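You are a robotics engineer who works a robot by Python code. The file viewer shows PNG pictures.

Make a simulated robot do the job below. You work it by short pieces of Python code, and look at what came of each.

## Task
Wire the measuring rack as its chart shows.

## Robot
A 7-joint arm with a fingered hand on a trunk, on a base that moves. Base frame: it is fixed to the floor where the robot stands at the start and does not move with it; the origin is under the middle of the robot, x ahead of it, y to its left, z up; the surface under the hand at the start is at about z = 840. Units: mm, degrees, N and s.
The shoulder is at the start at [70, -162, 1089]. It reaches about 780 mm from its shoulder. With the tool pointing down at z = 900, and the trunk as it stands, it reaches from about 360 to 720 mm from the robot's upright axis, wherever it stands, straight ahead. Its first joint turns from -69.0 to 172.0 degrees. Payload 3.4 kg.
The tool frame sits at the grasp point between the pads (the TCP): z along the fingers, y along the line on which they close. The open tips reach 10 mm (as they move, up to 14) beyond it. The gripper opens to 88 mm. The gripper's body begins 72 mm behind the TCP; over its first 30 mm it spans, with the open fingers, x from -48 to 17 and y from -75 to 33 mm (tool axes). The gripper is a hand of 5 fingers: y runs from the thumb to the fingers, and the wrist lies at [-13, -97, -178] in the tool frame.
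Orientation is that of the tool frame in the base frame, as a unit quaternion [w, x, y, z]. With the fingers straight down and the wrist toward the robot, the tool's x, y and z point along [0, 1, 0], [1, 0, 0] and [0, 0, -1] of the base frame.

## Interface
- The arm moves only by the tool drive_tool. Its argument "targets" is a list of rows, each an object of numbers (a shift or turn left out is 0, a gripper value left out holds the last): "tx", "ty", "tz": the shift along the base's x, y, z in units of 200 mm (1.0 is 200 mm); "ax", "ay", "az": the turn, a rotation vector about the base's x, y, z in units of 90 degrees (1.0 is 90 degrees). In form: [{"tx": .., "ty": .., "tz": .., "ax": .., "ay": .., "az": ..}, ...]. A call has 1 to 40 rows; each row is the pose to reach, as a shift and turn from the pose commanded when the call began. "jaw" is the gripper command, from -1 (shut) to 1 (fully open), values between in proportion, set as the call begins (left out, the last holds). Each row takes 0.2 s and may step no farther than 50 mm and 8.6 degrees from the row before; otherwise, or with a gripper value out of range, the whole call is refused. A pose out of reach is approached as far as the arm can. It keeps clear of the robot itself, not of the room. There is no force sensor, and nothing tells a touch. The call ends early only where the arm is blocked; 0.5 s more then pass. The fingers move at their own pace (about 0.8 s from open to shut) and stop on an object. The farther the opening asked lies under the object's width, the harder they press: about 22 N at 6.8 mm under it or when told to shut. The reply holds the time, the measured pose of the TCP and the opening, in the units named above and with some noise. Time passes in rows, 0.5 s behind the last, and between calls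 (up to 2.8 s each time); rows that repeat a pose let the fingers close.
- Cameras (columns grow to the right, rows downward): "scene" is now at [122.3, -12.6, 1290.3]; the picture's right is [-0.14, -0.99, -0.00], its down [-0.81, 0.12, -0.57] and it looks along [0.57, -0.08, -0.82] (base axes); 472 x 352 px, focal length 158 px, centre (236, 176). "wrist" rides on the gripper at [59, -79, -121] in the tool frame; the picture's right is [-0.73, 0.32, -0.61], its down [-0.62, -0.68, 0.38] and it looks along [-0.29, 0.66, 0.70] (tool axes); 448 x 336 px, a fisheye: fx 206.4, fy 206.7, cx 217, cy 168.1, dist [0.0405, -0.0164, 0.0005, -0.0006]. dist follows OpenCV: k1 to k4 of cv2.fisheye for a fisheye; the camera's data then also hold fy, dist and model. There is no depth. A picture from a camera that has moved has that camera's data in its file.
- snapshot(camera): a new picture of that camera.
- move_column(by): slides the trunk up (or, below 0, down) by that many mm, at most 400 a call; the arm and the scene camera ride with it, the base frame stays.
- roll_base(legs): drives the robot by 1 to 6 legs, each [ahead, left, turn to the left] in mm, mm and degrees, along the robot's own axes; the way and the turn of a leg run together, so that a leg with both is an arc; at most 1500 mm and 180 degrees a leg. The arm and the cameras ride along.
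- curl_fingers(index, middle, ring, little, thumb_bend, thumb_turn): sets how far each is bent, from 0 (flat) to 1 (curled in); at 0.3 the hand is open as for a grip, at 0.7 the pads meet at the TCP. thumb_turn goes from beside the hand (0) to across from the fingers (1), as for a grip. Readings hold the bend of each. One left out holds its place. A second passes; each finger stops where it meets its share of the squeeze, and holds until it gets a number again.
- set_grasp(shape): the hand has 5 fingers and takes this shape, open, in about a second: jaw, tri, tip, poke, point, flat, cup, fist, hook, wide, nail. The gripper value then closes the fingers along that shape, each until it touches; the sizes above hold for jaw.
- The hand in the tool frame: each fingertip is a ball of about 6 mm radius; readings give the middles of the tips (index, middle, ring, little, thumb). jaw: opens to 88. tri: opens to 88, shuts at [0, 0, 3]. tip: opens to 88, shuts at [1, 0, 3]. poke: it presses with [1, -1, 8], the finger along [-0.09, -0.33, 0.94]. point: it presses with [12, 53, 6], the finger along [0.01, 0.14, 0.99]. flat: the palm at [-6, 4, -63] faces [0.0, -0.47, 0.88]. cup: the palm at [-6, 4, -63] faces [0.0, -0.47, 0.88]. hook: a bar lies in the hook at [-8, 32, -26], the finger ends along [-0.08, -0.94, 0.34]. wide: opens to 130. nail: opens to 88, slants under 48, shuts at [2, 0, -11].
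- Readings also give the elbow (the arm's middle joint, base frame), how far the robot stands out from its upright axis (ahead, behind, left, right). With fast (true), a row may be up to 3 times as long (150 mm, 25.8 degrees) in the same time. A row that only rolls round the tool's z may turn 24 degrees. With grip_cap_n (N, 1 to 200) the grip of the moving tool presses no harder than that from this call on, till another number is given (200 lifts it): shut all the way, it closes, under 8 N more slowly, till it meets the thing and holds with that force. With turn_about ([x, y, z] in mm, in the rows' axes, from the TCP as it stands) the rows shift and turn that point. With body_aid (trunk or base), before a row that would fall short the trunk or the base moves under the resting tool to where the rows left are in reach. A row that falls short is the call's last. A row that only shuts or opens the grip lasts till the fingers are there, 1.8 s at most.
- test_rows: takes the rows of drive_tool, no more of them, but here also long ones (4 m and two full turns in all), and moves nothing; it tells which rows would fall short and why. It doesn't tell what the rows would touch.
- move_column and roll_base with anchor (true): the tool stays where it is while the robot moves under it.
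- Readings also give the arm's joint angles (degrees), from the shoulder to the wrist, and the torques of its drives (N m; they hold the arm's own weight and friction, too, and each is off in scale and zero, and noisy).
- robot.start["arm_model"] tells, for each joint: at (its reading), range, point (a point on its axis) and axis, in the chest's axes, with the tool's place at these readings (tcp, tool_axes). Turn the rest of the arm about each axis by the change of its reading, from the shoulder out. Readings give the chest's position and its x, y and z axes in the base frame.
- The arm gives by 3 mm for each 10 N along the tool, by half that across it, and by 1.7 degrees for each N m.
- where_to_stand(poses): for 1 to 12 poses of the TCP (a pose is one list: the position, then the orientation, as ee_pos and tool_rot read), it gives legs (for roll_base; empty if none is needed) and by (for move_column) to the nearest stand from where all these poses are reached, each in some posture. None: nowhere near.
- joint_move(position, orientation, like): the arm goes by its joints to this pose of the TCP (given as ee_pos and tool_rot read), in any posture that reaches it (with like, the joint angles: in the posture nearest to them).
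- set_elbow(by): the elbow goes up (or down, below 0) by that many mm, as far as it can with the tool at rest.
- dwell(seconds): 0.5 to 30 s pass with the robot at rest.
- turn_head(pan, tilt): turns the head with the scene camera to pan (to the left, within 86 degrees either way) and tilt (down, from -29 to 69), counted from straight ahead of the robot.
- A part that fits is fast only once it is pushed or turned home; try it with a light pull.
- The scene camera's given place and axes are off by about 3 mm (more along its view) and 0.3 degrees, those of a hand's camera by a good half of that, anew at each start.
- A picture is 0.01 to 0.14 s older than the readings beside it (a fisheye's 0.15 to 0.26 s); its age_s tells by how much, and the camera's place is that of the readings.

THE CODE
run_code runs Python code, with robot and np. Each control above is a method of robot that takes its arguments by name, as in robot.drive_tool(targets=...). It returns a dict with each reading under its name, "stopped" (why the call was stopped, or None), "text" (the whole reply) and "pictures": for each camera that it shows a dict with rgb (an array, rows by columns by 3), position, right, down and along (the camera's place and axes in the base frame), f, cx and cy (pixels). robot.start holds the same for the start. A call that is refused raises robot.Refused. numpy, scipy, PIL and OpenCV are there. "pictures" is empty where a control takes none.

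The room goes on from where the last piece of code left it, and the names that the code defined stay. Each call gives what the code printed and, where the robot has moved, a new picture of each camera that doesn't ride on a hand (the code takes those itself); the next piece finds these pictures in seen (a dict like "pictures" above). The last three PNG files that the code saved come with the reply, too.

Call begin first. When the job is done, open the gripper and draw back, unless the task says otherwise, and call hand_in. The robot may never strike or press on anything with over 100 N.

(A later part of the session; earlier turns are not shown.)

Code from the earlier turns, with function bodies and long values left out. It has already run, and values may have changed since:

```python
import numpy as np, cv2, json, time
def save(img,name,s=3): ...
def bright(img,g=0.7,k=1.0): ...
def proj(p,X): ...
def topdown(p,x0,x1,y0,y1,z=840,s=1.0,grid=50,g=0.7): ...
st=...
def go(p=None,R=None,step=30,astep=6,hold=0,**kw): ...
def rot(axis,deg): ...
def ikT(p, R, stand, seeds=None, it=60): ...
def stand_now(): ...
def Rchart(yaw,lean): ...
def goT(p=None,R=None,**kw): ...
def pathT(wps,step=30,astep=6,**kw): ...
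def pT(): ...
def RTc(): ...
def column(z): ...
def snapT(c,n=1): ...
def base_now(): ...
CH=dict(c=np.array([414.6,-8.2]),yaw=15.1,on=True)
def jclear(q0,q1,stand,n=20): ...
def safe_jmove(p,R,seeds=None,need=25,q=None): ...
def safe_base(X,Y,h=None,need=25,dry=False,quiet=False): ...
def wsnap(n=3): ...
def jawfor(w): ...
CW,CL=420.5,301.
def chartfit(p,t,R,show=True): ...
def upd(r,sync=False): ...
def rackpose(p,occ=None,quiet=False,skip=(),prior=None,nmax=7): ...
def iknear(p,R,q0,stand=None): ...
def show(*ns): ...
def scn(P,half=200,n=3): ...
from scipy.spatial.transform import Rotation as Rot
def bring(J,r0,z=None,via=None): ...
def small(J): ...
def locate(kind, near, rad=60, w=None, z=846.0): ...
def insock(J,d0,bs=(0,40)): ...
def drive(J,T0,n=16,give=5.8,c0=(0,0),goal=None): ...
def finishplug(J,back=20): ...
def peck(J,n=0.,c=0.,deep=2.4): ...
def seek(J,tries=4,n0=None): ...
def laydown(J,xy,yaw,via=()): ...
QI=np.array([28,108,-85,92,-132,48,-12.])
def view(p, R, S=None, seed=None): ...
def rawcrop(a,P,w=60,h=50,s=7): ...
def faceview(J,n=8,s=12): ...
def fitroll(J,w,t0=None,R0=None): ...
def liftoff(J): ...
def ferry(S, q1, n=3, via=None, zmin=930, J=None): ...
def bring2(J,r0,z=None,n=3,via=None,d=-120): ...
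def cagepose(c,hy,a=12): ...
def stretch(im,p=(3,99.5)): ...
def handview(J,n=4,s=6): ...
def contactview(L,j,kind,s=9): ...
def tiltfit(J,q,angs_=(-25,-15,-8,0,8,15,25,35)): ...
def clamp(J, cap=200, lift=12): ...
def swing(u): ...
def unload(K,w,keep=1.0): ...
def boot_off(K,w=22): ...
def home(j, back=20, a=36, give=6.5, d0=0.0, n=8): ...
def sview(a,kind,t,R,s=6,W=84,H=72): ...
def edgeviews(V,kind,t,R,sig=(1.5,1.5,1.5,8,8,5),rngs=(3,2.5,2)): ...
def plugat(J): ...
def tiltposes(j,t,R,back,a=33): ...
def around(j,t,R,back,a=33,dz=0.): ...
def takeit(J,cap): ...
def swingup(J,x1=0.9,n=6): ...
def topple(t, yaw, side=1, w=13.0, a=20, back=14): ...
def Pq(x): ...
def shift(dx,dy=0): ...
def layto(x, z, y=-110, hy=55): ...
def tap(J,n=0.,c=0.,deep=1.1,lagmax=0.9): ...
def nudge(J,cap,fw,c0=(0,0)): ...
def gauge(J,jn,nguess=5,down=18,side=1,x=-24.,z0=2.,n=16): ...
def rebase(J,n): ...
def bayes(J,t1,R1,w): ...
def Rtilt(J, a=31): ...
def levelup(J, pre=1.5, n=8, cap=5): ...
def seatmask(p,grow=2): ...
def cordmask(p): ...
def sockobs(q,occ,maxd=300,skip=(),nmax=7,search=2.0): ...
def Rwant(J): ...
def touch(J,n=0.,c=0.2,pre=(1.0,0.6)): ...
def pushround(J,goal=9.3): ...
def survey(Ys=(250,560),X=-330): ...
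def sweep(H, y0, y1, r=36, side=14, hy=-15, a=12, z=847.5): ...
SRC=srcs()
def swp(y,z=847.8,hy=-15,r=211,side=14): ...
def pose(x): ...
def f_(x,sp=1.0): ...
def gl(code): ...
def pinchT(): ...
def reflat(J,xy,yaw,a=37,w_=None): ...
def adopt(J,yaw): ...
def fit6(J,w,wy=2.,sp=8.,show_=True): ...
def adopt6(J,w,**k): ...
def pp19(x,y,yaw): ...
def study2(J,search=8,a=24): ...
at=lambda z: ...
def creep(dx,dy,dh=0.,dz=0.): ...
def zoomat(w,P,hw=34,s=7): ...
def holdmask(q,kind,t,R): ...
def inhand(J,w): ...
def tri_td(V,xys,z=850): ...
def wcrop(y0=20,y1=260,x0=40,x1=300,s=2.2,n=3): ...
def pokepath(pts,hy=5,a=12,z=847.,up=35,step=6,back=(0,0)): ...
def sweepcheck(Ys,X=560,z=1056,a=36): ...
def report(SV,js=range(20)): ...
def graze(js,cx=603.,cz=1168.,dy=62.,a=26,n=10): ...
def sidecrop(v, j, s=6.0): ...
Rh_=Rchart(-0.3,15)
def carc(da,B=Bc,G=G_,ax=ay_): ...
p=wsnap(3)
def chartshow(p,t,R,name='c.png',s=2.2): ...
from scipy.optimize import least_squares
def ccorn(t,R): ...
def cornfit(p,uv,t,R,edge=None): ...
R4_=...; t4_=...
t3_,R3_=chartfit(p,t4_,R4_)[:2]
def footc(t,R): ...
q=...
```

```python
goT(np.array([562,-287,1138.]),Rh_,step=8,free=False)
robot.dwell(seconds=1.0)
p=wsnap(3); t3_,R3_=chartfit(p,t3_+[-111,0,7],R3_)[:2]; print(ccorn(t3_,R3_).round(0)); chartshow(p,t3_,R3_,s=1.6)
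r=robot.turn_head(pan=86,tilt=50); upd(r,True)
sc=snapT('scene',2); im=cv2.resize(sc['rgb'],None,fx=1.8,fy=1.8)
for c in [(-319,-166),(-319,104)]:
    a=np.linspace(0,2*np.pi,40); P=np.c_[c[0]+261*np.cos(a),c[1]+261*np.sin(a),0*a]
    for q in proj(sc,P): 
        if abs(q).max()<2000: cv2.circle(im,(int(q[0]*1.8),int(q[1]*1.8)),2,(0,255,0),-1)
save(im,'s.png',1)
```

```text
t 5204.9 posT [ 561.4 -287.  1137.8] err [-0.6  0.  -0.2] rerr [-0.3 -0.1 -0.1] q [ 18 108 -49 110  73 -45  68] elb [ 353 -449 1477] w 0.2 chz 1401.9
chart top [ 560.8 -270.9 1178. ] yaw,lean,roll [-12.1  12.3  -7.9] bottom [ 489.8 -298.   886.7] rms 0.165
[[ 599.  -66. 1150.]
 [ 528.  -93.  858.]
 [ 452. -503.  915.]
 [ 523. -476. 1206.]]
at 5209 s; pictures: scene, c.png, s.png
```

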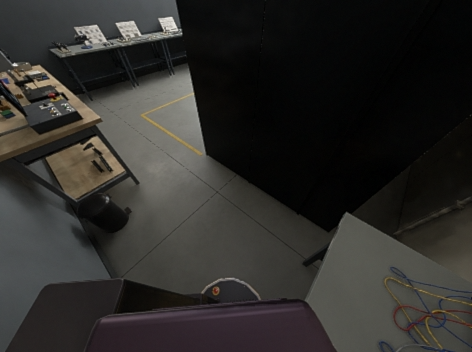

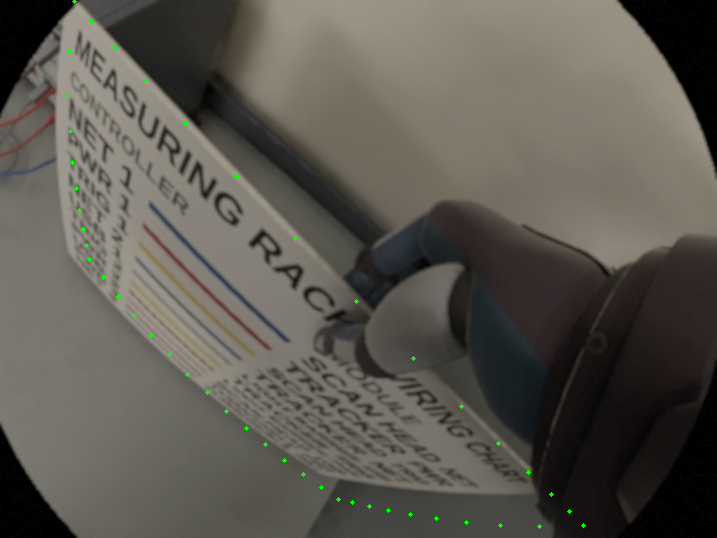

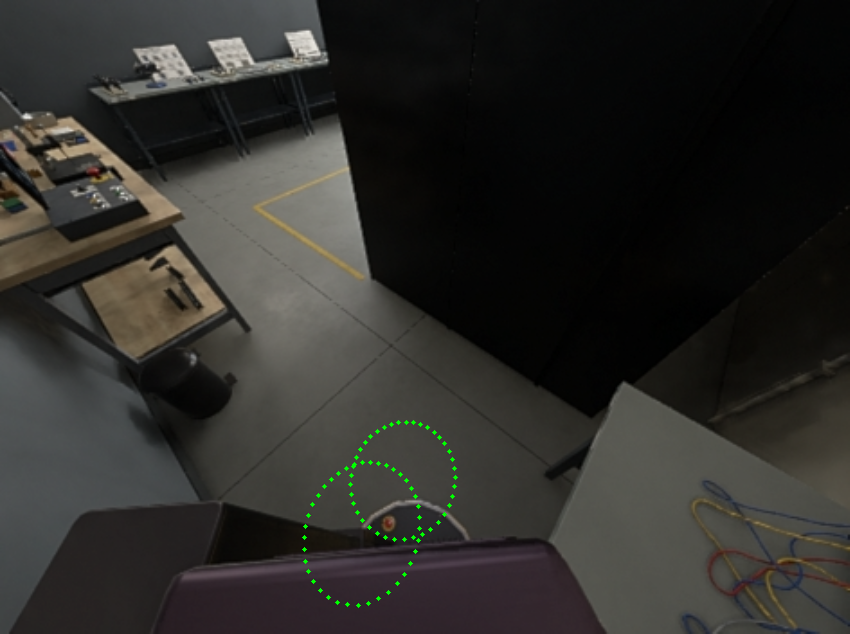

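```python
t4_,R4_=cornfit(p,[np.array(q)/1.6-.5 for q in [(78,2),(68,250),(325,475),(540,492)]],np.array([565,-288,1165.]),rot([0,0,1],-12)@rot([0,1,0],15))
t3_,R3_=chartfit(p,t4_,R4_)[:2]; print(ccorn(t3_,R3_).round(0))
r=robot.turn_head(pan=-45,tilt=50); upd(r,True)
rel=(RTc().T@(t3_-pT()), RTc().T@R3_)
b=base_now(); print(b)
safe_base(b[0]-150,b[1])
robot.dwell(seconds=1.0)
def chk(show=True):
    global t3_,R3_,rel,p
    p=wsnap(3); t3_,R3_=chartfit(p,pT()+RTc()@rel[0],RTc()@rel[1])[:2]; print(ccorn(t3_,R3_).round(0).tolist(),footc(t3_,R3_).round(0).tolist())
    if show: chartshow(p,t3_,R3_,s=1.6)
chk()
```

```text
top [ 565.9 -296.6 1160. ] ypr [-6.1 14.3  1.4] res 3.45
[[ 590.  -88. 1165.]
 [ 516.  -73.  873.]
 [ 469. -490.  864.]
 [ 542. -505. 1155.]]
chart top [ 566.1 -287.5 1165.1] yaw,lean,roll [-6.5 14.3 -0.3] bottom [ 491.9 -280.8  873.5] rms 0.08
[[ 589.  -79. 1164.]
 [ 515.  -72.  872.]
 [ 469. -490.  875.]
 [ 543. -496. 1166.]]
[ -15.33 -160.53   44.1 ]
base [-170.1 -161.1   44.1]
t 5213.4 posT [ 412.1 -287.5 1137.3] err [0. 0. 0.] rerr [0. 0. 0.] q [ 18 108 -50 110  73 -45  67] elb [ 202 -450 1479] w 0.2 chz 1401.6
chart top [ 414.1 -287.2 1153.2] yaw,lean,roll [-9.4 13.9 -2.3] bottom [ 340.8 -287.2  861.2] rms 0.155
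[[446.0, -80.0, 1145.0], [373.0, -80.0, 853.0], [309.0, -495.0, 869.0], [382.0, -495.0, 1161.0]] [[554.0, -106.0, 906.0], [489.0, -521.0, 922.0]]
at 5214 s; pictures: scene, c.png
```

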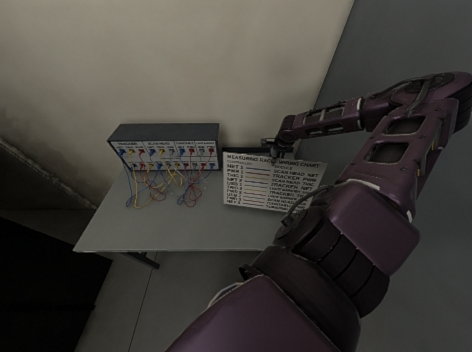

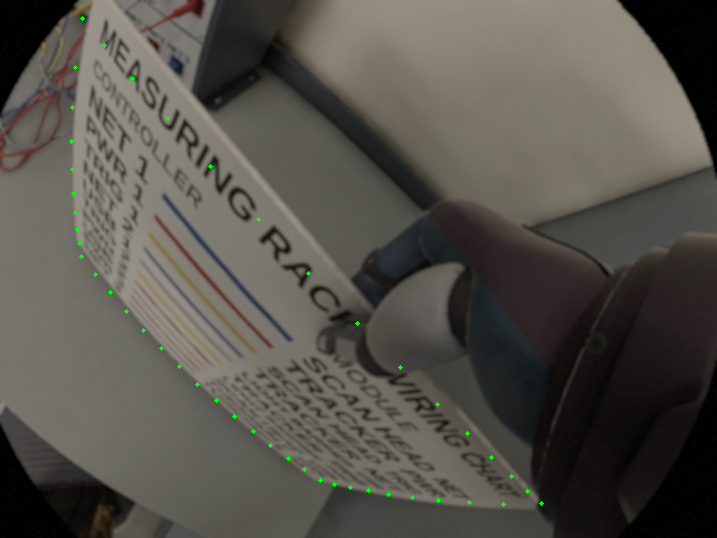

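```python
b=base_now()
safe_base(b[0]-105,b[1]); robot.dwell(seconds=1.5)
b=base_now()
safe_base(b[0],b[1]+135); robot.dwell(seconds=2.0)
p=wsnap(2); save(p['rgb'],'w.png',1.5)
print(st.last['fingertips'])
save(scn([400,0,900],330),'s.png',1)
```

```text
base [-272.8 -159.1   44. ]
t 5216.3 posT [ 307.5 -286.2 1138.3] err [0. 0. 0.] rerr [0. 0. 0.] q [ 18 108 -50 110  73 -45  67] elb [  98 -450 1478] w 0.2 chz 1402.4
base [-267.4  -24.8   44.1]
t 5219.7 posT [ 308.  -150.8 1136.9] err [0. 0. 0.] rerr [0. 0. 0.] q [ 18 108 -49 110  73 -45  68] elb [  96 -312 1478] w 0.2 chz 1401.6
[[2.3, 5.6, 3.8], [-8.4, 3.7, 4.2], [-21.9, 2.9, -1.0], [-34.8, 1.8, -10.4], [-0.1, -5.5, 1.7]]
at 5222 s; pictures: scene, w.png, s.png
```

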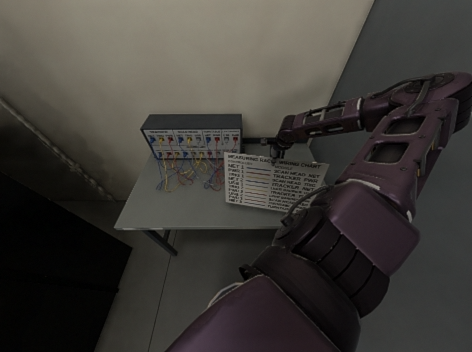

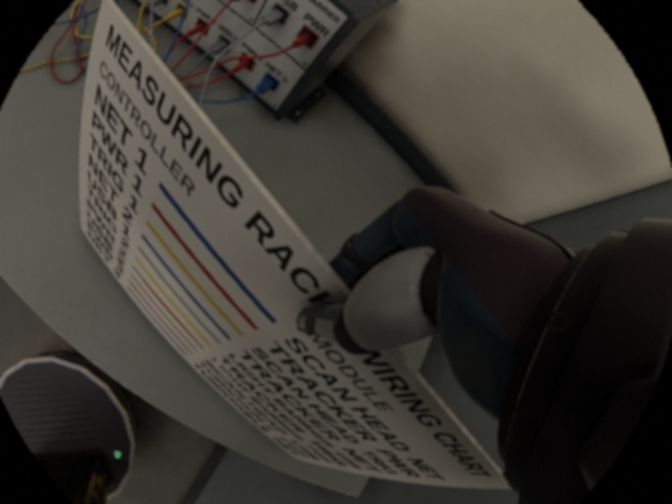

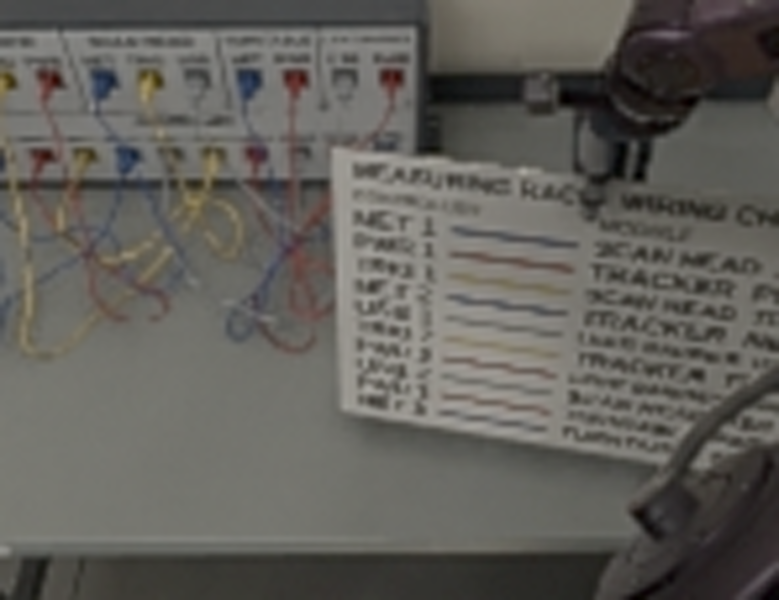

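```python
Rh2_=rot([0,0,1],13)@Rh_
print(iknear(pT(),Rh2_,st.q,stand_now()))
goT(pT(),Rh2_,astep=1.5,free=False); robot.dwell(seconds=1.0)
b=base_now()
safe_base(b[0],b[1]+125); robot.dwell(seconds=3.0)
p=wsnap(2); save(p['rgb'],'w.png',1.5)
print(st.last['fingertips'])
save(scn([400,0,900],330),'s.png',1)
```

```text
(array([ 17.37, 108.15, -50.47, 107.21,  79.25, -38.41,  49.11]), np.float64(0.0004422499718224641), np.float64(36.791315352800424))
t 5224.0 posT [ 305.3 -151.8 1138. ] err [-2.7 -1.   1.1] rerr [-0.   0.1 -0.3] q [ 18 109 -51 108  79 -39  50] elb [  98 -312 1481] w 0.2 chz 1401.6
base [-272.   104.7   44.4]
t 5226.9 posT [ 306.7  -26.8 1137.4] err [0. 0. 0.] rerr [0. 0. 0.] q [ 18 109 -51 108  79 -39  50] elb [  97 -185 1480] w 0.2 chz 1401.9
[[3.8, 4.6, 2.3], [-5.8, 3.6, 3.7], [-22.6, 1.8, -2.0], [-35.2, 0.6, -10.0], [-0.1, -6.0, 2.5]]
at 5230 s; pictures: scene, w.png, s.png
```

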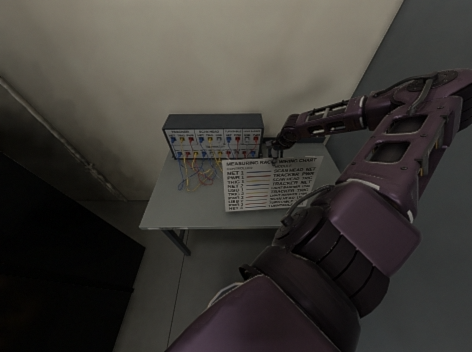

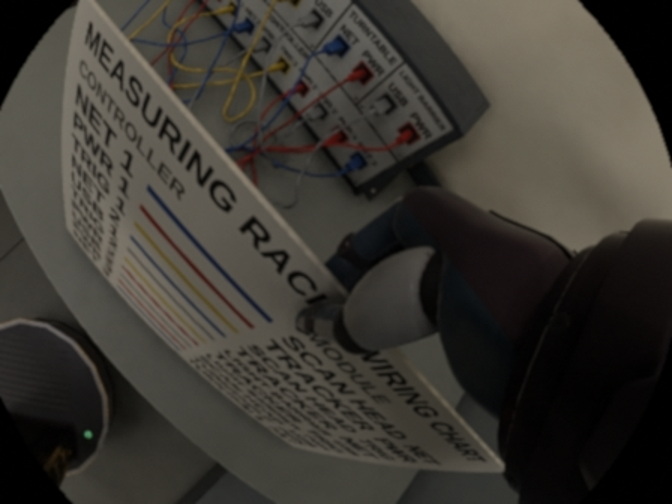

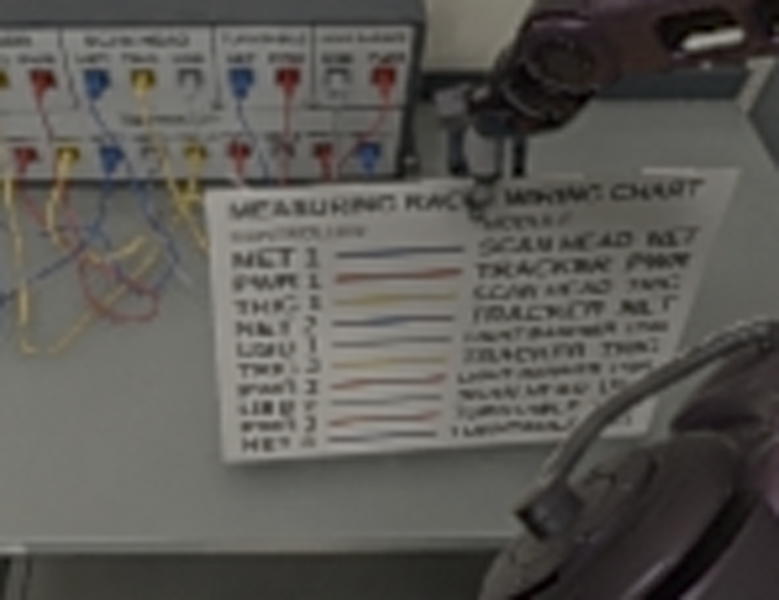

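```python
import io,contextlib,re,time
def cfit(p,t,R):
    f=io.StringIO()
    with contextlib.redirect_stdout(f): o=chartfit(p,t,R)
    return float(re.search(r'rms ([0-9.]+)',f.getvalue()).group(1)),o[0],o[1]
def hang(p,yaws=(0,5,-5,10,-10),y0=0,lean=14.3):
    best=None
    for y in yaws:
        R=rot([0,0,1],y0+y+1e-6)@rot([0,1,0],lean); t=pT()+R@np.array([-3,0,27.5])
        r=cfit(p,t,R)
        if best is None or r[0]<best[0]: best=r
        if r[0]<0.095: break
    rms,t,R=best
    print('rms',rms,'top',t.round(),'ypr',Rot.from_matrix(R).as_euler('ZYX',degrees=True).round(1),'bottom',ccorn(t,R)[1:3].round().tolist())
    return t,R
t0=time.time()
ps=[wsnap(1) for i in range(5)]
for p in ps: t3_,R3_=hang(p,y0=5)
print(time.time()-t0)
```

```text
rms 0.079 top [ 311.  -26. 1164.] ypr [ 4.  14.6  0.9] bottom [[221.0, 183.0, 876.0], [249.0, -237.0, 869.0]]
rms 0.079 top [ 311.  -26. 1164.] ypr [ 4.  14.6  0.9] bottom [[221.0, 183.0, 876.0], [249.0, -237.0, 869.0]]
rms 0.079 top [ 311.  -26. 1164.] ypr [ 4.  14.6  0.9] bottom [[221.0, 183.0, 876.0], [249.0, -237.0, 869.0]]
rms 0.079 top [ 311.  -26. 1164.] ypr [ 4.  14.6  0.9] bottom [[221.0, 183.0, 876.0], [249.0, -237.0, 869.0]]
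rms 0.079 top [ 311.  -26. 1164.] ypr [ 4.  14.6  0.9] bottom [[221.0, 183.0, 876.0], [249.0, -237.0, 869.0]]
9.109925508499146
at 5230 s; pictures: none, as the robot has not moved
```

```python
for i in range(5):
    upd(robot.dwell(seconds=0.6),True); p=wsnap(1); t3_,R3_=hang(p,y0=3)
print(st.last['t'])
```

```text
rms 0.079 top [ 311.  -26. 1164.] ypr [ 4.1 14.6  0.9] bottom [[221.0, 183.0, 876.0], [249.0, -237.0, 869.0]]
rms 0.079 top [ 311.  -26. 1164.] ypr [ 4.1 14.6  0.9] bottom [[221.0, 183.0, 875.0], [249.0, -237.0, 869.0]]
rms 0.076 top [ 311.  -26. 1164.] ypr [-4.  14.  -1.4] bottom [[251.0, 181.0, 867.0], [224.0, -238.0, 877.0]]
rms 0.077 top [ 311.  -26. 1164.] ypr [ 0.5 14.6 -0.2] bottom [[233.0, 183.0, 872.0], [237.0, -238.0, 873.0]]
rms 0.078 top [ 311.  -26. 1164.] ypr [ 3.3 14.8  1.5] bottom [[223.0, 187.0, 878.0], [245.0, -232.0, 867.0]]
5232.9
at 5233 s; pictures: scene
```

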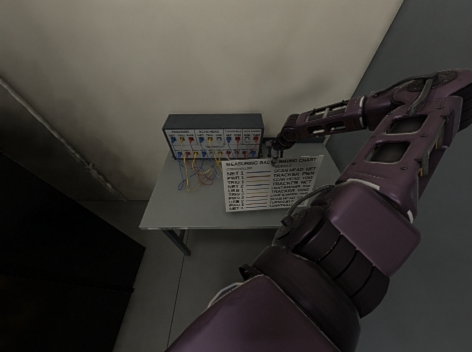

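```python
p2=rackpose(wsnap(2))
goT(np.array([259,-22,1137.]),Rh2_,step=4,free=False)
goT(np.array([259,-22,1118.]),Rh2_,step=4,free=False)
for i in range(3):
    upd(robot.dwell(seconds=0.6),True); p=wsnap(1); t3_,R3_=hang(p,y0=0)
chartshow(p,t3_,R3_,s=1.6)
```

```text
rackpose [] [0. 0. 0. 0. 0. 0.] sd [0.55 0.55 0.55] chi None
t 5235.6 posT [ 258.8  -23.3 1138.2] err [-0.2 -1.3  1.2] rerr [-0.   0.1 -0.3] q [ 20 114 -57 120  68 -36  64] elb [  81 -193 1505] w 0.2 chz 1401.9
t 5237.0 posT [ 258.3  -21.6 1118. ] err [-0.7  0.4  0. ] rerr [-0.   0.1 -0.4] q [ 20 111 -59 119  64 -36  67] elb [  83 -192 1491] w 0.2 chz 1401.9
rms 0.077 top [ 262.  -21. 1145.] ypr [-0.4 14.2  0.6] bottom [[191.0, 193.0, 855.0], [187.0, -228.0, 851.0]]
rms 0.078 top [ 262.  -21. 1145.] ypr [-0.4 14.   0.5] bottom [[192.0, 192.0, 854.0], [188.0, -229.0, 851.0]]
rms 0.077 top [ 262.  -21. 1145.] ypr [-0.4 13.9  0.4] bottom [[192.0, 192.0, 854.0], [188.0, -229.0, 851.0]]
at 5239 s; pictures: scene, c.png
```

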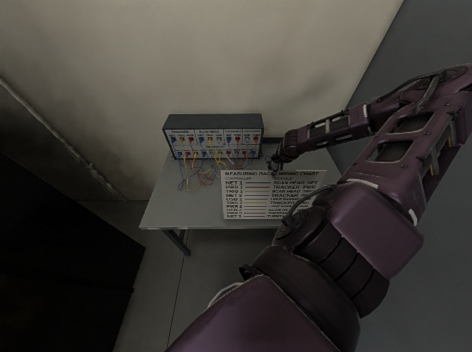

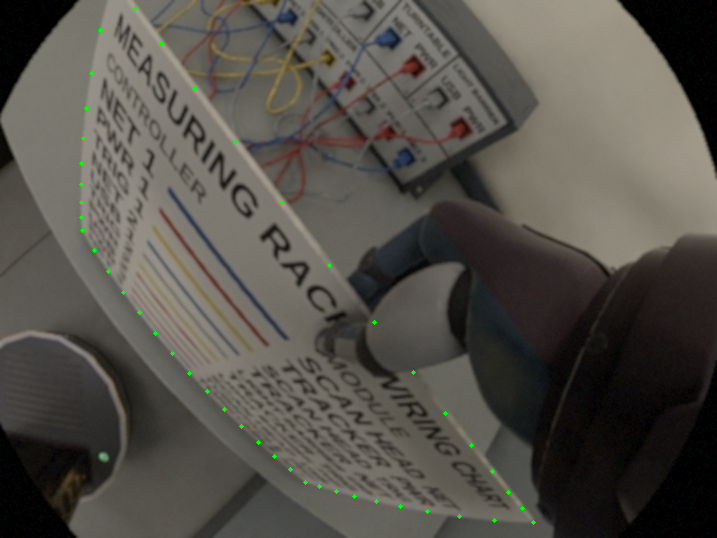

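```python
goT(np.array([259,-22,1107.5]),Rh2_,step=3,free=False)
upd(robot.dwell(seconds=0.6),True); p=wsnap(2); t3_,R3_=hang(p,y0=0)
print(np.array(st.last['joint torques']))
B2=ccorn(t3_,R3_)[1:3].mean(0); G2=pT().copy(); l0=Rot.from_matrix(R3_).as_euler('ZYX',degrees=True); print(B2,G2,l0)
ay2=rot([0,0,1],l0[0])@np.array([0,1,0.])
pathT([(carc(-da,B2,G2,ay2),Rh2_) for da in [2,4,6,8]],step=6,free=False)
upd(robot.dwell(seconds=0.6),True); p=wsnap(2); t3_,R3_=hang(p,y0=l0[0],lean=l0[1]+8)
print(np.array(st.last['joint torques']))
chartshow(p,t3_,R3_,s=1.6)
```

```text
t 5240.1 posT [ 260.   -22.9 1111.2] err [ 1.  -0.9  3.7] rerr [-0.1 -0.2  0.2] q [ 20 110 -60 118  62 -35  67] elb [  89 -194 1485] w 0.2 chz 1403.8
rms 0.077 top [ 263.  -22. 1138.] ypr [-0.4 14.   0.1] bottom [[191.0, 189.0, 846.0], [188.0, -231.0, 845.0]]
[1.67 7.29 1.3  0.61 0.31 0.02 0.05]
[189.77 -20.93 845.63] [ 259.6   -22.91 1111.3 ] [-0.37 14.04  0.11]
t 5242.8 posT [ 297.4  -22.7 1098.6] err [ 1.5  0.4 -0.4] rerr [ 0.1 -0.2  0.1] q [ 18 104 -55 108  69 -36  57] elb [ 104 -187 1458] w 0.2 chz 1403.7
rms 0.064 top [ 306.  -22. 1124.] ypr [-0.5 22.4  0. ] bottom [[193.0, 189.0, 846.0], [189.0, -231.0, 846.0]]
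[ 1.82  7.72  0.95  0.6   0.36 -0.19  0.05]
at 5243 s; pictures: scene, c.png
```

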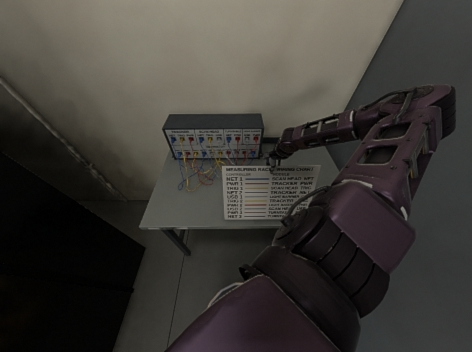

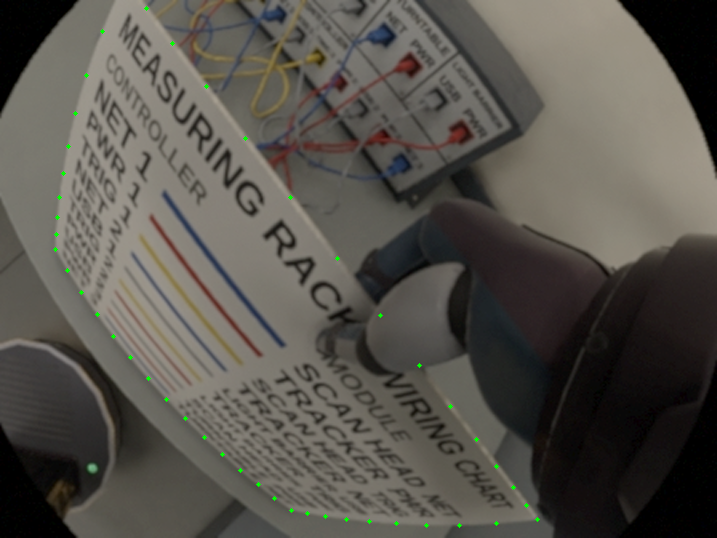

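```python
pathT([(carc(-da,B2,G2,ay2),Rh2_) for da in [10,12,14,15.3]],step=5,free=False)
upd(robot.dwell(seconds=0.6),True); p=wsnap(2); t3_,R3_=hang(p,y0=l0[0],lean=l0[1]+15.3)
print(np.array(st.last['joint torques']))
chartshow(p,t3_,R3_,s=1.6)
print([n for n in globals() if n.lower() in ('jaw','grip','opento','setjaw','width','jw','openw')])
show('jaw')
```

```text
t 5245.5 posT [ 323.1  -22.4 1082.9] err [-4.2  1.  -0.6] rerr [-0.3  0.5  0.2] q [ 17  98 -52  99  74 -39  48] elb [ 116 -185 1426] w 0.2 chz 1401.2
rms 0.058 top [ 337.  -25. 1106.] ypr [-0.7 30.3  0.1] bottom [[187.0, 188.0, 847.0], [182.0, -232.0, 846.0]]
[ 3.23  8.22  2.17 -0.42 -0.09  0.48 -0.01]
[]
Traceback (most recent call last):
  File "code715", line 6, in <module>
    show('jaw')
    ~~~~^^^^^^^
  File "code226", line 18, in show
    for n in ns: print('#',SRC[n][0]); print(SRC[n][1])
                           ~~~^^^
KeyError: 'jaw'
at 5246 s; pictures: scene, c.png
```

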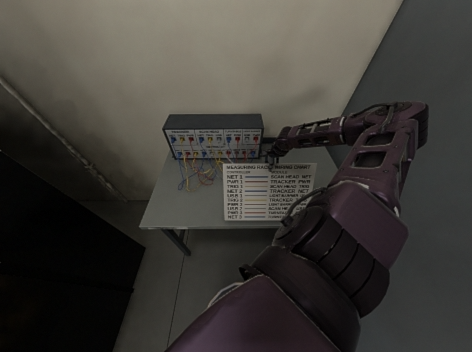

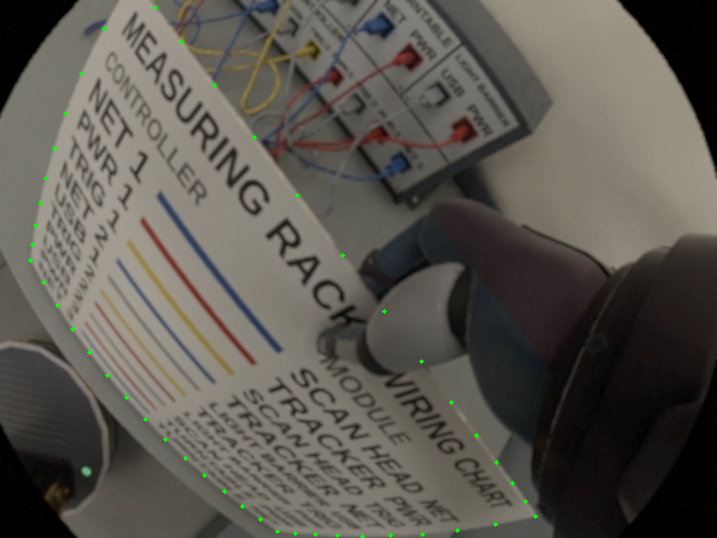

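```python
print(sorted(SRC.keys()))
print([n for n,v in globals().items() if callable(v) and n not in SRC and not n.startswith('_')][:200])
```

```text
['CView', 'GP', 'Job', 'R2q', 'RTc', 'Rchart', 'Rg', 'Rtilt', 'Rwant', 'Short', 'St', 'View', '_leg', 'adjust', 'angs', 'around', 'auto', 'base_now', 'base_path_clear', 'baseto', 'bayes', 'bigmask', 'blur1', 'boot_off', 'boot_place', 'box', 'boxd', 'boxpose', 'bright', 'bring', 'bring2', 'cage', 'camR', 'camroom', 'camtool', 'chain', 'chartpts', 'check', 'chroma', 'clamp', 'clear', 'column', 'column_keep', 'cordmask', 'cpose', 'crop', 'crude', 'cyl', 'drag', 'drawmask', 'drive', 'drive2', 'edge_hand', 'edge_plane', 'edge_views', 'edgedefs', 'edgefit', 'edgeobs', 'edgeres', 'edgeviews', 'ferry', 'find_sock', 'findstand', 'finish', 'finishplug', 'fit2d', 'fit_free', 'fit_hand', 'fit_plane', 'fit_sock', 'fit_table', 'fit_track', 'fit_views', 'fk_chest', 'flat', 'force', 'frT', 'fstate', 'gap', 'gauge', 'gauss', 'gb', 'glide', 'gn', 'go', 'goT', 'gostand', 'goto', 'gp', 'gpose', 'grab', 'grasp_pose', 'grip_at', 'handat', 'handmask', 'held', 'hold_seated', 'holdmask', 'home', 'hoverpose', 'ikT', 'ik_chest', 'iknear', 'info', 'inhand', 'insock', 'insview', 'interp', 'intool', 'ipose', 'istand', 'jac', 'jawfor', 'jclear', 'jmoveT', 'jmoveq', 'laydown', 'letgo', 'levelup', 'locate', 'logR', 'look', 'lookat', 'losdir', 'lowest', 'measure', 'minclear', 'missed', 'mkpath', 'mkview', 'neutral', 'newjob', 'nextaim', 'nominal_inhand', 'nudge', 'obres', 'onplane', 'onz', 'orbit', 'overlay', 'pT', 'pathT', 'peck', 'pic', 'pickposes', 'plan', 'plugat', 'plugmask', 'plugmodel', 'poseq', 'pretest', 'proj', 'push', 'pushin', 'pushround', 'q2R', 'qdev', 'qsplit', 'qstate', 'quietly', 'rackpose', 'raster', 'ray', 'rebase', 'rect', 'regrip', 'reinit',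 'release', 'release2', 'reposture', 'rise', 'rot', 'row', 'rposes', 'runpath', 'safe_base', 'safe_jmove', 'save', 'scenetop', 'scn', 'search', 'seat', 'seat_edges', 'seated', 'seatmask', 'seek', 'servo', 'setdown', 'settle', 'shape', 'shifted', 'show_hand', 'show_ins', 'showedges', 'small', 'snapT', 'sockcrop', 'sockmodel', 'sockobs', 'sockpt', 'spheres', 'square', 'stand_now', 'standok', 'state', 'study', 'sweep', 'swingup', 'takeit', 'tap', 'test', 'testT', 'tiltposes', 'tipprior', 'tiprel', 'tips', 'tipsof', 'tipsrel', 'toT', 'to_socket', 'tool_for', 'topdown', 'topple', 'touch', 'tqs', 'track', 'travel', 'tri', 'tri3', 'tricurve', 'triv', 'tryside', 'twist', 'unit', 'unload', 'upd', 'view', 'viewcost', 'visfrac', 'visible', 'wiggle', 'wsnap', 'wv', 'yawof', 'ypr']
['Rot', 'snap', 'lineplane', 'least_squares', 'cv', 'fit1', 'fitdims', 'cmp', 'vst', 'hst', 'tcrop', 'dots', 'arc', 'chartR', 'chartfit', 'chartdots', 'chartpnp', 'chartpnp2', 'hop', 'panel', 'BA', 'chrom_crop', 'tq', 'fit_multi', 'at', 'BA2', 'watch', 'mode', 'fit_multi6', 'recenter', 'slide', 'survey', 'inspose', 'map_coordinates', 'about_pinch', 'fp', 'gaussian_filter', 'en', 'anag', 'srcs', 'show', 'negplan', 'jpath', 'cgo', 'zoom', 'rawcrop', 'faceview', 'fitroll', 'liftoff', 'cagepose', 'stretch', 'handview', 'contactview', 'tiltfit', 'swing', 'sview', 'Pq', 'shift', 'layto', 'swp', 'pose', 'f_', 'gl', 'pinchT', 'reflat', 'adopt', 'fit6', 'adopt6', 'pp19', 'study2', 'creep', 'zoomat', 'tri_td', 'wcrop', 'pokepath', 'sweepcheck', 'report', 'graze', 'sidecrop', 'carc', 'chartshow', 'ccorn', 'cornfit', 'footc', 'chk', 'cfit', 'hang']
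at 5246 s; pictures: none, as the robot has not moved
```

```python
show('jawfor','shape','drive','neutral','rebase','view','goto','clear','safe_jmove','jmoveT')
```

```text
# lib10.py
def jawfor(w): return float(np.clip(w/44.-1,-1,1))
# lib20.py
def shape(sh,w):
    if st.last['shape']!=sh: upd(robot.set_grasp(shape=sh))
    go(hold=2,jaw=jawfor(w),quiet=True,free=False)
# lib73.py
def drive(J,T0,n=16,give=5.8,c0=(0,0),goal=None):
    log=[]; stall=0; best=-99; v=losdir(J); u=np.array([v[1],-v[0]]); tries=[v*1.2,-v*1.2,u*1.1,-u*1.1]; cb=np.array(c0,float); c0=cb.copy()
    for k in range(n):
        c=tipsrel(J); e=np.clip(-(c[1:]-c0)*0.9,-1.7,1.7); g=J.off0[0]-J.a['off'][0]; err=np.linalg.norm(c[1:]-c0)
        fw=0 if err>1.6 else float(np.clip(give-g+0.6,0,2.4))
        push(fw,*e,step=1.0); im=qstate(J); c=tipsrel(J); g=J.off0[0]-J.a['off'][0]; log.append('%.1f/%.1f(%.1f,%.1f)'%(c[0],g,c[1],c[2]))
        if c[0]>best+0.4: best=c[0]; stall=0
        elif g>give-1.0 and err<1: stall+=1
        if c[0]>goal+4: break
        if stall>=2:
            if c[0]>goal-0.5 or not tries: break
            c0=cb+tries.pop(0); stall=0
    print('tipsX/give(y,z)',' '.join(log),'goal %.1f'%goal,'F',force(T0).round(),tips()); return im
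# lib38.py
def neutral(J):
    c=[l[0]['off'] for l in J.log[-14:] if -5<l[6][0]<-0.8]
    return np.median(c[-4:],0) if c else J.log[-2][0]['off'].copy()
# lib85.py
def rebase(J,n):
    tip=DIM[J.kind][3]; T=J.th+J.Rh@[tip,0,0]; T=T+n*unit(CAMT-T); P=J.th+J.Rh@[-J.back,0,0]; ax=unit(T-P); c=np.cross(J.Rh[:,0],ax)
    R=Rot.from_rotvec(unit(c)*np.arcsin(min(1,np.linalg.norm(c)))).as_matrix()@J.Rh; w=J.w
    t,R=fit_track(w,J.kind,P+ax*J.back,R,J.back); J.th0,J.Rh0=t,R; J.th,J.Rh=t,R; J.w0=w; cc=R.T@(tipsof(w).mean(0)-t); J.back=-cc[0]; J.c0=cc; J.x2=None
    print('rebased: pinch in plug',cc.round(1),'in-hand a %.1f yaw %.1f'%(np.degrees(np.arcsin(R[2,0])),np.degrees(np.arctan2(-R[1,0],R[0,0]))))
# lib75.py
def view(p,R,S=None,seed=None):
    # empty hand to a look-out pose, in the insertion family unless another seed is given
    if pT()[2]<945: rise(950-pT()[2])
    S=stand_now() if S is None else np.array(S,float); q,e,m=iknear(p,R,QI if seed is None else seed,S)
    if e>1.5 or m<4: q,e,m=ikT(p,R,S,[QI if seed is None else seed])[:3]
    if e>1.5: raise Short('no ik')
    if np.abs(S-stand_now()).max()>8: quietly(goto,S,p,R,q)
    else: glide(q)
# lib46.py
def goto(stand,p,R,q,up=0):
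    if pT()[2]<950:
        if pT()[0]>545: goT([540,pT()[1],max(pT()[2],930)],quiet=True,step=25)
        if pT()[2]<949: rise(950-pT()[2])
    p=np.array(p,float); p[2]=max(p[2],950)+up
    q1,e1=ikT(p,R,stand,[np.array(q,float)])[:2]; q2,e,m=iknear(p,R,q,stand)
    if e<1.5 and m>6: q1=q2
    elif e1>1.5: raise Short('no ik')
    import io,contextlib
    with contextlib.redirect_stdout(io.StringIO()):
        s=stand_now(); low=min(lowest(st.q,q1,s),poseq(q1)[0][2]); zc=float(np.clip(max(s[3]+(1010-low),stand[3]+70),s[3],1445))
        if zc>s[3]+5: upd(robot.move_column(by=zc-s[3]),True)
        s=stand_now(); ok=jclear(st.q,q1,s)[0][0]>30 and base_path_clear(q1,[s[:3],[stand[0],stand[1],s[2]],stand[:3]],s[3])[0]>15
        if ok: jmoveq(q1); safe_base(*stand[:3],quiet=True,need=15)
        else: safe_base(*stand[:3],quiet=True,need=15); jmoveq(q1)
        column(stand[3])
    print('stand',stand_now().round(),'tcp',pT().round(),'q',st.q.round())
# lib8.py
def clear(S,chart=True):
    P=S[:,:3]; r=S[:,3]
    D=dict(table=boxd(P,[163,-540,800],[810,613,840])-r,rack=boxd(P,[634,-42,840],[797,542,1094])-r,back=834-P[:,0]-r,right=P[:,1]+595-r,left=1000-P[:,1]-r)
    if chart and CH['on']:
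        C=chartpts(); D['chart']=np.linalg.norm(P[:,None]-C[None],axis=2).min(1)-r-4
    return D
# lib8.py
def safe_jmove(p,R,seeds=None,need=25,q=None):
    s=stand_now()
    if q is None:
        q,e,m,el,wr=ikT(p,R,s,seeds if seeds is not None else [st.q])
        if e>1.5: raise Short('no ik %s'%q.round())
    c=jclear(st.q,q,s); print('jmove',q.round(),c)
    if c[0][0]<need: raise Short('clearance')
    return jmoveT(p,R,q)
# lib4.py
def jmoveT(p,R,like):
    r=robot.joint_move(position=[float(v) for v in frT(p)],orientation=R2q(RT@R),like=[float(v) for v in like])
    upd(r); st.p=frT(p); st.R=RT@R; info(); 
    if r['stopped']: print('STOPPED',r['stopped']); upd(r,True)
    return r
at 5246 s; pictures: none, as the robot has not moved
```

```python
Pn=np.array([323.,-22.5,1083.5])
goT(Pn,Rh2_,step=3,free=False,quiet=True)
go(hold=4,jaw=jawfor(34),free=False)
goT(Pn-42*Rh2_[:,2],Rh2_,step=8,free=False)
goT(Pn-42*Rh2_[:,2]+[-15,0,30],Rh2_,step=15,free=False)
upd(robot.dwell(seconds=0.6),True); p=wsnap(3); rms,t3_,R3_=cfit(p,t3_,R3_)
print(rms,t3_.round(),Rot.from_matrix(R3_).as_euler('ZYX',degrees=True).round(1),ccorn(t3_,R3_).round().tolist())
chartshow(p,t3_,R3_,s=1.6)
show('chartpts','spheres','pokepath')
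```

```text
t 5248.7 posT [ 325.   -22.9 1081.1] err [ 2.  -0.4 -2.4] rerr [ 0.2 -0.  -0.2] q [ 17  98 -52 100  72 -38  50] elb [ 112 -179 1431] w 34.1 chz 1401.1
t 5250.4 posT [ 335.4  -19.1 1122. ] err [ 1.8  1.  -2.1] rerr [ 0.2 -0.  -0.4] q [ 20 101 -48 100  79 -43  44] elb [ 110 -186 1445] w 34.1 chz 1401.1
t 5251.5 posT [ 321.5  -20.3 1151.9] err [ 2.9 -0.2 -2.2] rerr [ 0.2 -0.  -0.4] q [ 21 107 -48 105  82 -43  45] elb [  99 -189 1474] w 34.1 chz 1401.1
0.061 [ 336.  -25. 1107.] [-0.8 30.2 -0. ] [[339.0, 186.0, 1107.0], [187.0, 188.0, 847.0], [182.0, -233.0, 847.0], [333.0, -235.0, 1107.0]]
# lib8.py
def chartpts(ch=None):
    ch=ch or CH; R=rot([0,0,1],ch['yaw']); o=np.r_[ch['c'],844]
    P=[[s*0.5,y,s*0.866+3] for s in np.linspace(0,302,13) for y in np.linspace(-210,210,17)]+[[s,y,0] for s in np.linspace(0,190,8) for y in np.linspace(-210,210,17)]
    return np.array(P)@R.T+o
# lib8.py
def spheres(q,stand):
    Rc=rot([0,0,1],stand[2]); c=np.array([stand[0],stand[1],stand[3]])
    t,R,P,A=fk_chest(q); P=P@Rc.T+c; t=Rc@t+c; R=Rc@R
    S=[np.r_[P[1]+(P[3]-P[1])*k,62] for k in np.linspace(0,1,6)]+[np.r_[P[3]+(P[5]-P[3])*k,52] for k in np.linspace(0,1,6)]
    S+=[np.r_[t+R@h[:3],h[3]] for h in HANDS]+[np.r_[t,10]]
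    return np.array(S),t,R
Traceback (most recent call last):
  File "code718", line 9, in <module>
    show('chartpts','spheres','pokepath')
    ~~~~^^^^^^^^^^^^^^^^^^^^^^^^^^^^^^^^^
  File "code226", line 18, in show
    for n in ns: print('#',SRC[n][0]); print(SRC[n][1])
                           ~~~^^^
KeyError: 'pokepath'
at 5252 s; pictures: scene, c.png
```

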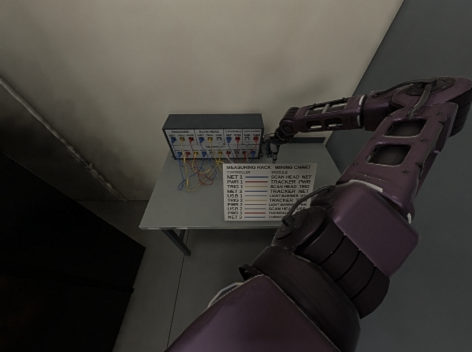

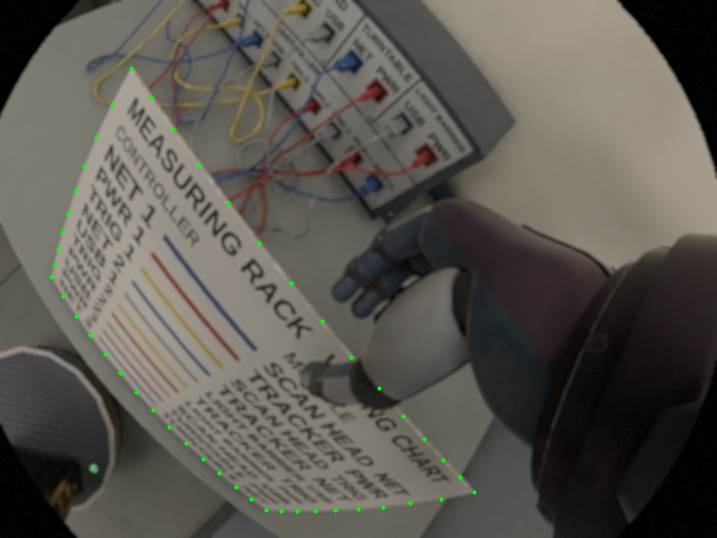

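```python
CH.update(c=np.array([184.5,-22.5]),yaw=-0.8,on=True)
for P in [(480,40,1160),(500,40,1150)]:
    print(iknear(np.array(P,float),Rh2_,st.q,stand_now()))
goT(np.array([330,-20,1180.]),Rh2_,step=25,quiet=True)
goT(np.array([490,40,1180.]),Rh2_,step=25)
upd(robot.dwell(seconds=0.6),True); p=rackpose(wsnap(4))
save(bright(p['rgb']),'w.png',1.8)
save(topdown(p,300,660,-150,320,z=843,s=2.0),'td.png',1)
```

```text
(array([ 55.68,  58.44, -26.05,  46.28,  51.65, -78.56,   5.95]), np.float64(0.0003274132263028927), np.float64(2.436087686113268))
(array([ 66.52,  52.3 , -28.68,  26.99,  47.45, -72.7 ,  -3.78]), np.float64(0.005145808281278806), np.float64(8.3019796415075))
t 5254.9 posT [ 489.2   38.9 1180.5] err [-0.5 -0.7  0.3] rerr [-0.1  0.1 -0.1] q [ 66  60 -41  42  58 -78   6] elb [ 189  -39 1348] w 34.1 chz 1398.7
rackpose [] [0. 0. 0. 0. 0. 0.] sd [0.55 0.55 0.55] chi None
at 5255 s; pictures: scene, w.png, td.png
```

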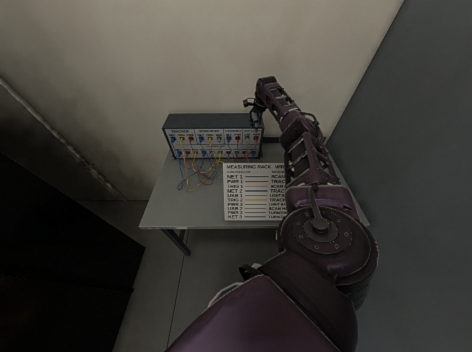

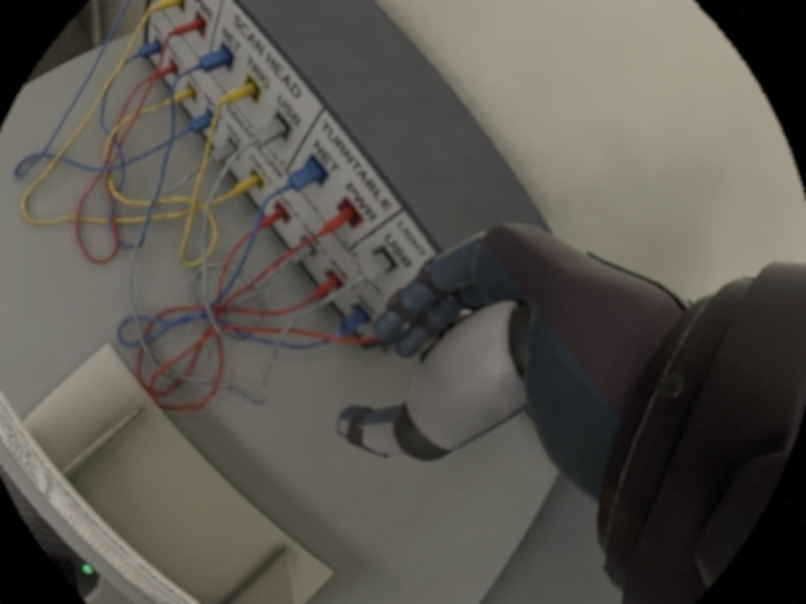

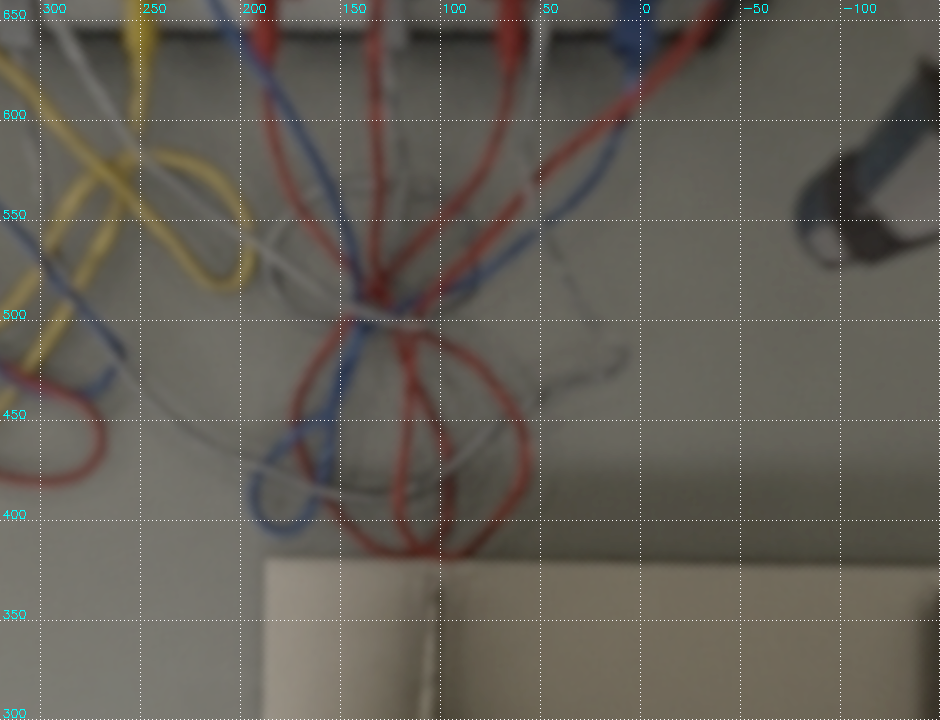

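```python
goT(np.array([330,-20,1185.]),Rh2_,step=25,quiet=True)
upd(robot.set_grasp(shape='wide'),True); go(hold=2,jaw=1.0,quiet=True,free=False)
print(st.last['fingertips'],st.last['grip_width'])
def Rp(yaw,tilt,flip=False):
    c,s=np.cos(np.radians(tilt)),np.sin(np.radians(tilt)); z=np.array([c,0,-s]); y=np.array([0,1. if flip else -1.,0]); 
    return rot([0,0,1],yaw+1e-9)@np.c_[np.cross(y,z),y,z]
print(QI)
import itertools
res=[]
t0=time.time()
for tilt in [45,60]:
  for S in itertools.product([-350,-250],[0,150,300],[-20,10,44],[1200,1350]):
    S=np.array(S,float)
    q,e,m=ikT(np.array([300,-15,872.]),Rp(6,tilt),S,[QI,st.q])[:3]
    if e>1: continue
    ms=[m]
    for P,y in [((165,-22,872),0),((425,-5,872),13)]:
        q2,e2,m2=iknear(np.array(P,float),Rp(y,tilt),q,S); ms.append(m2 if e2<1 else -1)
    res.append((min(ms),tilt,S.tolist(),q.round().tolist()))
res.sort(key=lambda r:-r[0])
for r in res[:12]: print(r)
print(time.time()-t0)
```

```text
[[4.6, 70.4, -12.5], [-10.0, 70.5, -10.9], [-22.6, 71.1, -14.0], [-38.0, 63.8, -29.6], [-0.2, -72.0, -13.1]] 130.0
[  28.  108.  -85.   92. -132.   48.  -12.]
(np.float64(26.3427213220046), 45, [-250.0, 300.0, 10.0, 1350.0], [3.0, 12.0, 12.0, 76.0, -35.0, -43.0, 119.0])
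(np.float64(18.074577210703573), 60, [-250.0, 300.0, 44.0, 1350.0], [-30.0, 30.0, 31.0, 84.0, -7.0, -59.0, 127.0])
(np.float64(15.243526223034644), 45, [-250.0, 150.0, 10.0, 1350.0], [6.0, -2.0, 2.0, 78.0, -54.0, -54.0, 129.0])
(np.float64(11.658099879573243), 60, [-250.0, 150.0, 10.0, 1350.0], [12.0, -5.0, 5.0, 77.0, -47.0, -65.0, 110.0])
(np.float64(10.71868184315955), 60, [-250.0, 150.0, 44.0, 1350.0], [-7.0, 5.0, 37.0, 94.0, -33.0, -68.0, 110.0])
(np.float64(9.386957374957092), 60, [-350.0, 300.0, 44.0, 1200.0], [12.0, 98.0, -65.0, 88.0, -140.0, 51.0, -7.0])
(np.float64(8.672709620995661), 60, [-250.0, 300.0, 10.0, 1350.0], [8.0, 24.0, -5.0, 76.0, -19.0, -64.0, 117.0])
(np.float64(7.685762733169639), 45, [-350.0, 150.0, 10.0, 1200.0], [26.0, -6.0, 9.0, 83.0, -47.0, -66.0, 103.0])
(np.float64(6.008454480537239), 45, [-250.0, 300.0, -20.0, 1200.0], [23.0, 1.0, -17.0, 88.0, -27.0, -66.0, 100.0])
(np.float64(4.887676227450228), 45, [-250.0, 150.0, 10.0, 1200.0], [8.0, -11.0, 8.0, 109.0, -46.0, -70.0, 96.0])
(np.float64(4.438310189169076), 45, [-250.0, 150.0, 44.0, 1350.0], [-10.0, -0.0, 39.0, 92.0, -43.0, -51.0, 125.0])
(np.float64(2.955036295766263), 45, [-250.0, 300.0, 10.0, 1200.0], [2.0, 24.0, 8.0, 107.0, -17.0, -73.0, 108.0])
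3.0203073024749756
at 5259 s; pictures: scene
```

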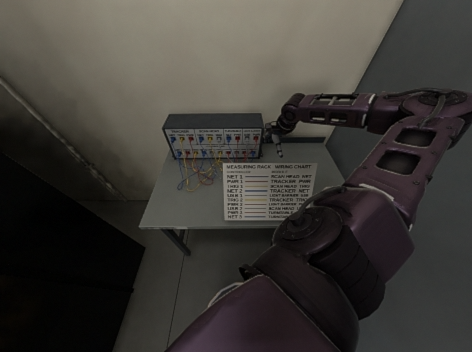

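```python
SPU=np.array([-250,300,10,1350.]); QP=[3,12,12,76,-35,-43,119]
goT(np.array([260,-20,1200.]),Rh2_,step=25,quiet=True)
safe_base(*SPU[:3])
s=stand_now()
for P in [(120,-22,1130),(120,-22,1080),(150,-22,1100)]:
    q,e,m=iknear(np.array(P,float),Rp(0,45),QP,s); print(P,q.round(),e,m,jclear(st.q,q,s))
```

```text
base [-245.9  294.1    9.5]
t 5263.8 posT [ 121.4 -106.2 1199.4] err [0. 0. 0.] rerr [0. 0. 0.] q [ 39 116 -58 121  82 -51  50] elb [-167 -148 1499] w 130.0 chz 1398.4
(120, -22, 1130) [-18.  -2.  30. 144. -18. -81.  84.] 37.89137514518478 0.0 ((np.float64(99.33013053871001), 'chart', 25), array([ 120., -105., 1105.]), array([ 258.,  163., 1202.]))
(120, -22, 1080) [-29.   9.  20. 139. -23. -74. 106.] 7.830188607493746e-05 4.509044631604468 ((np.float64(83.54436763699458), 'chart', 21), array([ 120., -105., 1080.]), array([ 235.,  149., 1202.]))
(150, -22, 1100) [-21.  11.  19. 139. -21. -81. 102.] 0.4914831582250653 0.0 ((np.float64(79.87003558237018), 'chart', 25), array([ 122., -105., 1100.]), array([ 253.,  135., 1202.]))
at 5264 s; pictures: scene
```

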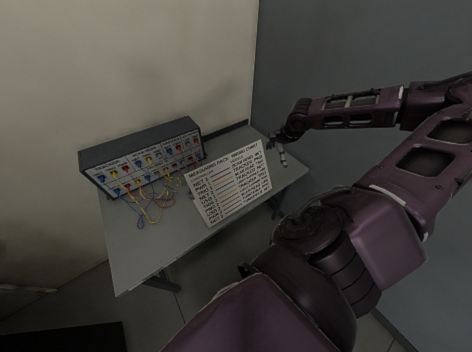

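```python
P=np.array([120,-22,1000.]); q,e,m=iknear(P,Rp(0,45),QP,s); print(q.round(),e,m,jclear(st.q,q,s))
safe_jmove(P,Rp(0,45),q=q,need=50)
column(1350)
goT(np.array([150,-22,900.]),Rp(0,45),step=25)
upd(robot.dwell(seconds=0.5),True); p=wsnap(3); chartshow(p,t3_,R3_,s=1.6)
print(st.last['fingertips'])
```

```text
[-30.   5.  17. 124. -31. -58. 115.] 1.765255111742962e-05 20.280255797111124 ((np.float64(42.4214934961473), 'chart', 25), array([ 120., -105., 1000.]), array([ 262.,  134., 1202.]))
jmove [-30.   5.  17. 124. -31. -58. 115.] ((np.float64(42.4214934961473), 'chart', 25), array([ 120., -105., 1000.]), array([ 262.,  134., 1202.]))
Traceback (most recent call last):
  File "code722", line 2, in <module>
    safe_jmove(P,Rp(0,45),q=q,need=50)
    ~~~~~~~~~~^^^^^^^^^^^^^^^^^^^^^^^^
Short: clearance
at 5264 s; pictures: none, as the robot has not moved
```

```python
P=np.array([95,-22,1010.]); q,e,m=iknear(P,Rp(0,45),QP,s); print(q.round(),e,m,jclear(st.q,q,s))
safe_jmove(P,Rp(0,45),q=q,need=50)
column(1350)
goT(np.array([150,-22,900.]),Rp(0,45),step=25)
upd(robot.dwell(seconds=0.5),True); p=wsnap(3); chartshow(p,t3_,R3_,s=1.6)
print(st.last['fingertips'])
```

```text
[-35.   4.  18. 128. -30. -58. 115.] 8.376465393354056e-05 15.706542423974696 ((np.float64(57.64872204561425), 'chart', 25), array([  95., -105., 1010.]), array([ 242.,  148., 1202.]))
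jmove [-35.   4.  18. 128. -30. -58. 115.] ((np.float64(57.64872204561425), 'chart', 25), array([  95., -105., 1010.]), array([ 242.,  148., 1202.]))
Traceback (most recent call last):
  File "code723", line 2, in <module>
    safe_jmove(P,Rp(0,45),q=q,need=50)
    ~~~~~~~~~~^^^^^^^^^^^^^^^^^^^^^^^^
Refused: it found no way there; nothing moved
at 5264 s; pictures: scene
```

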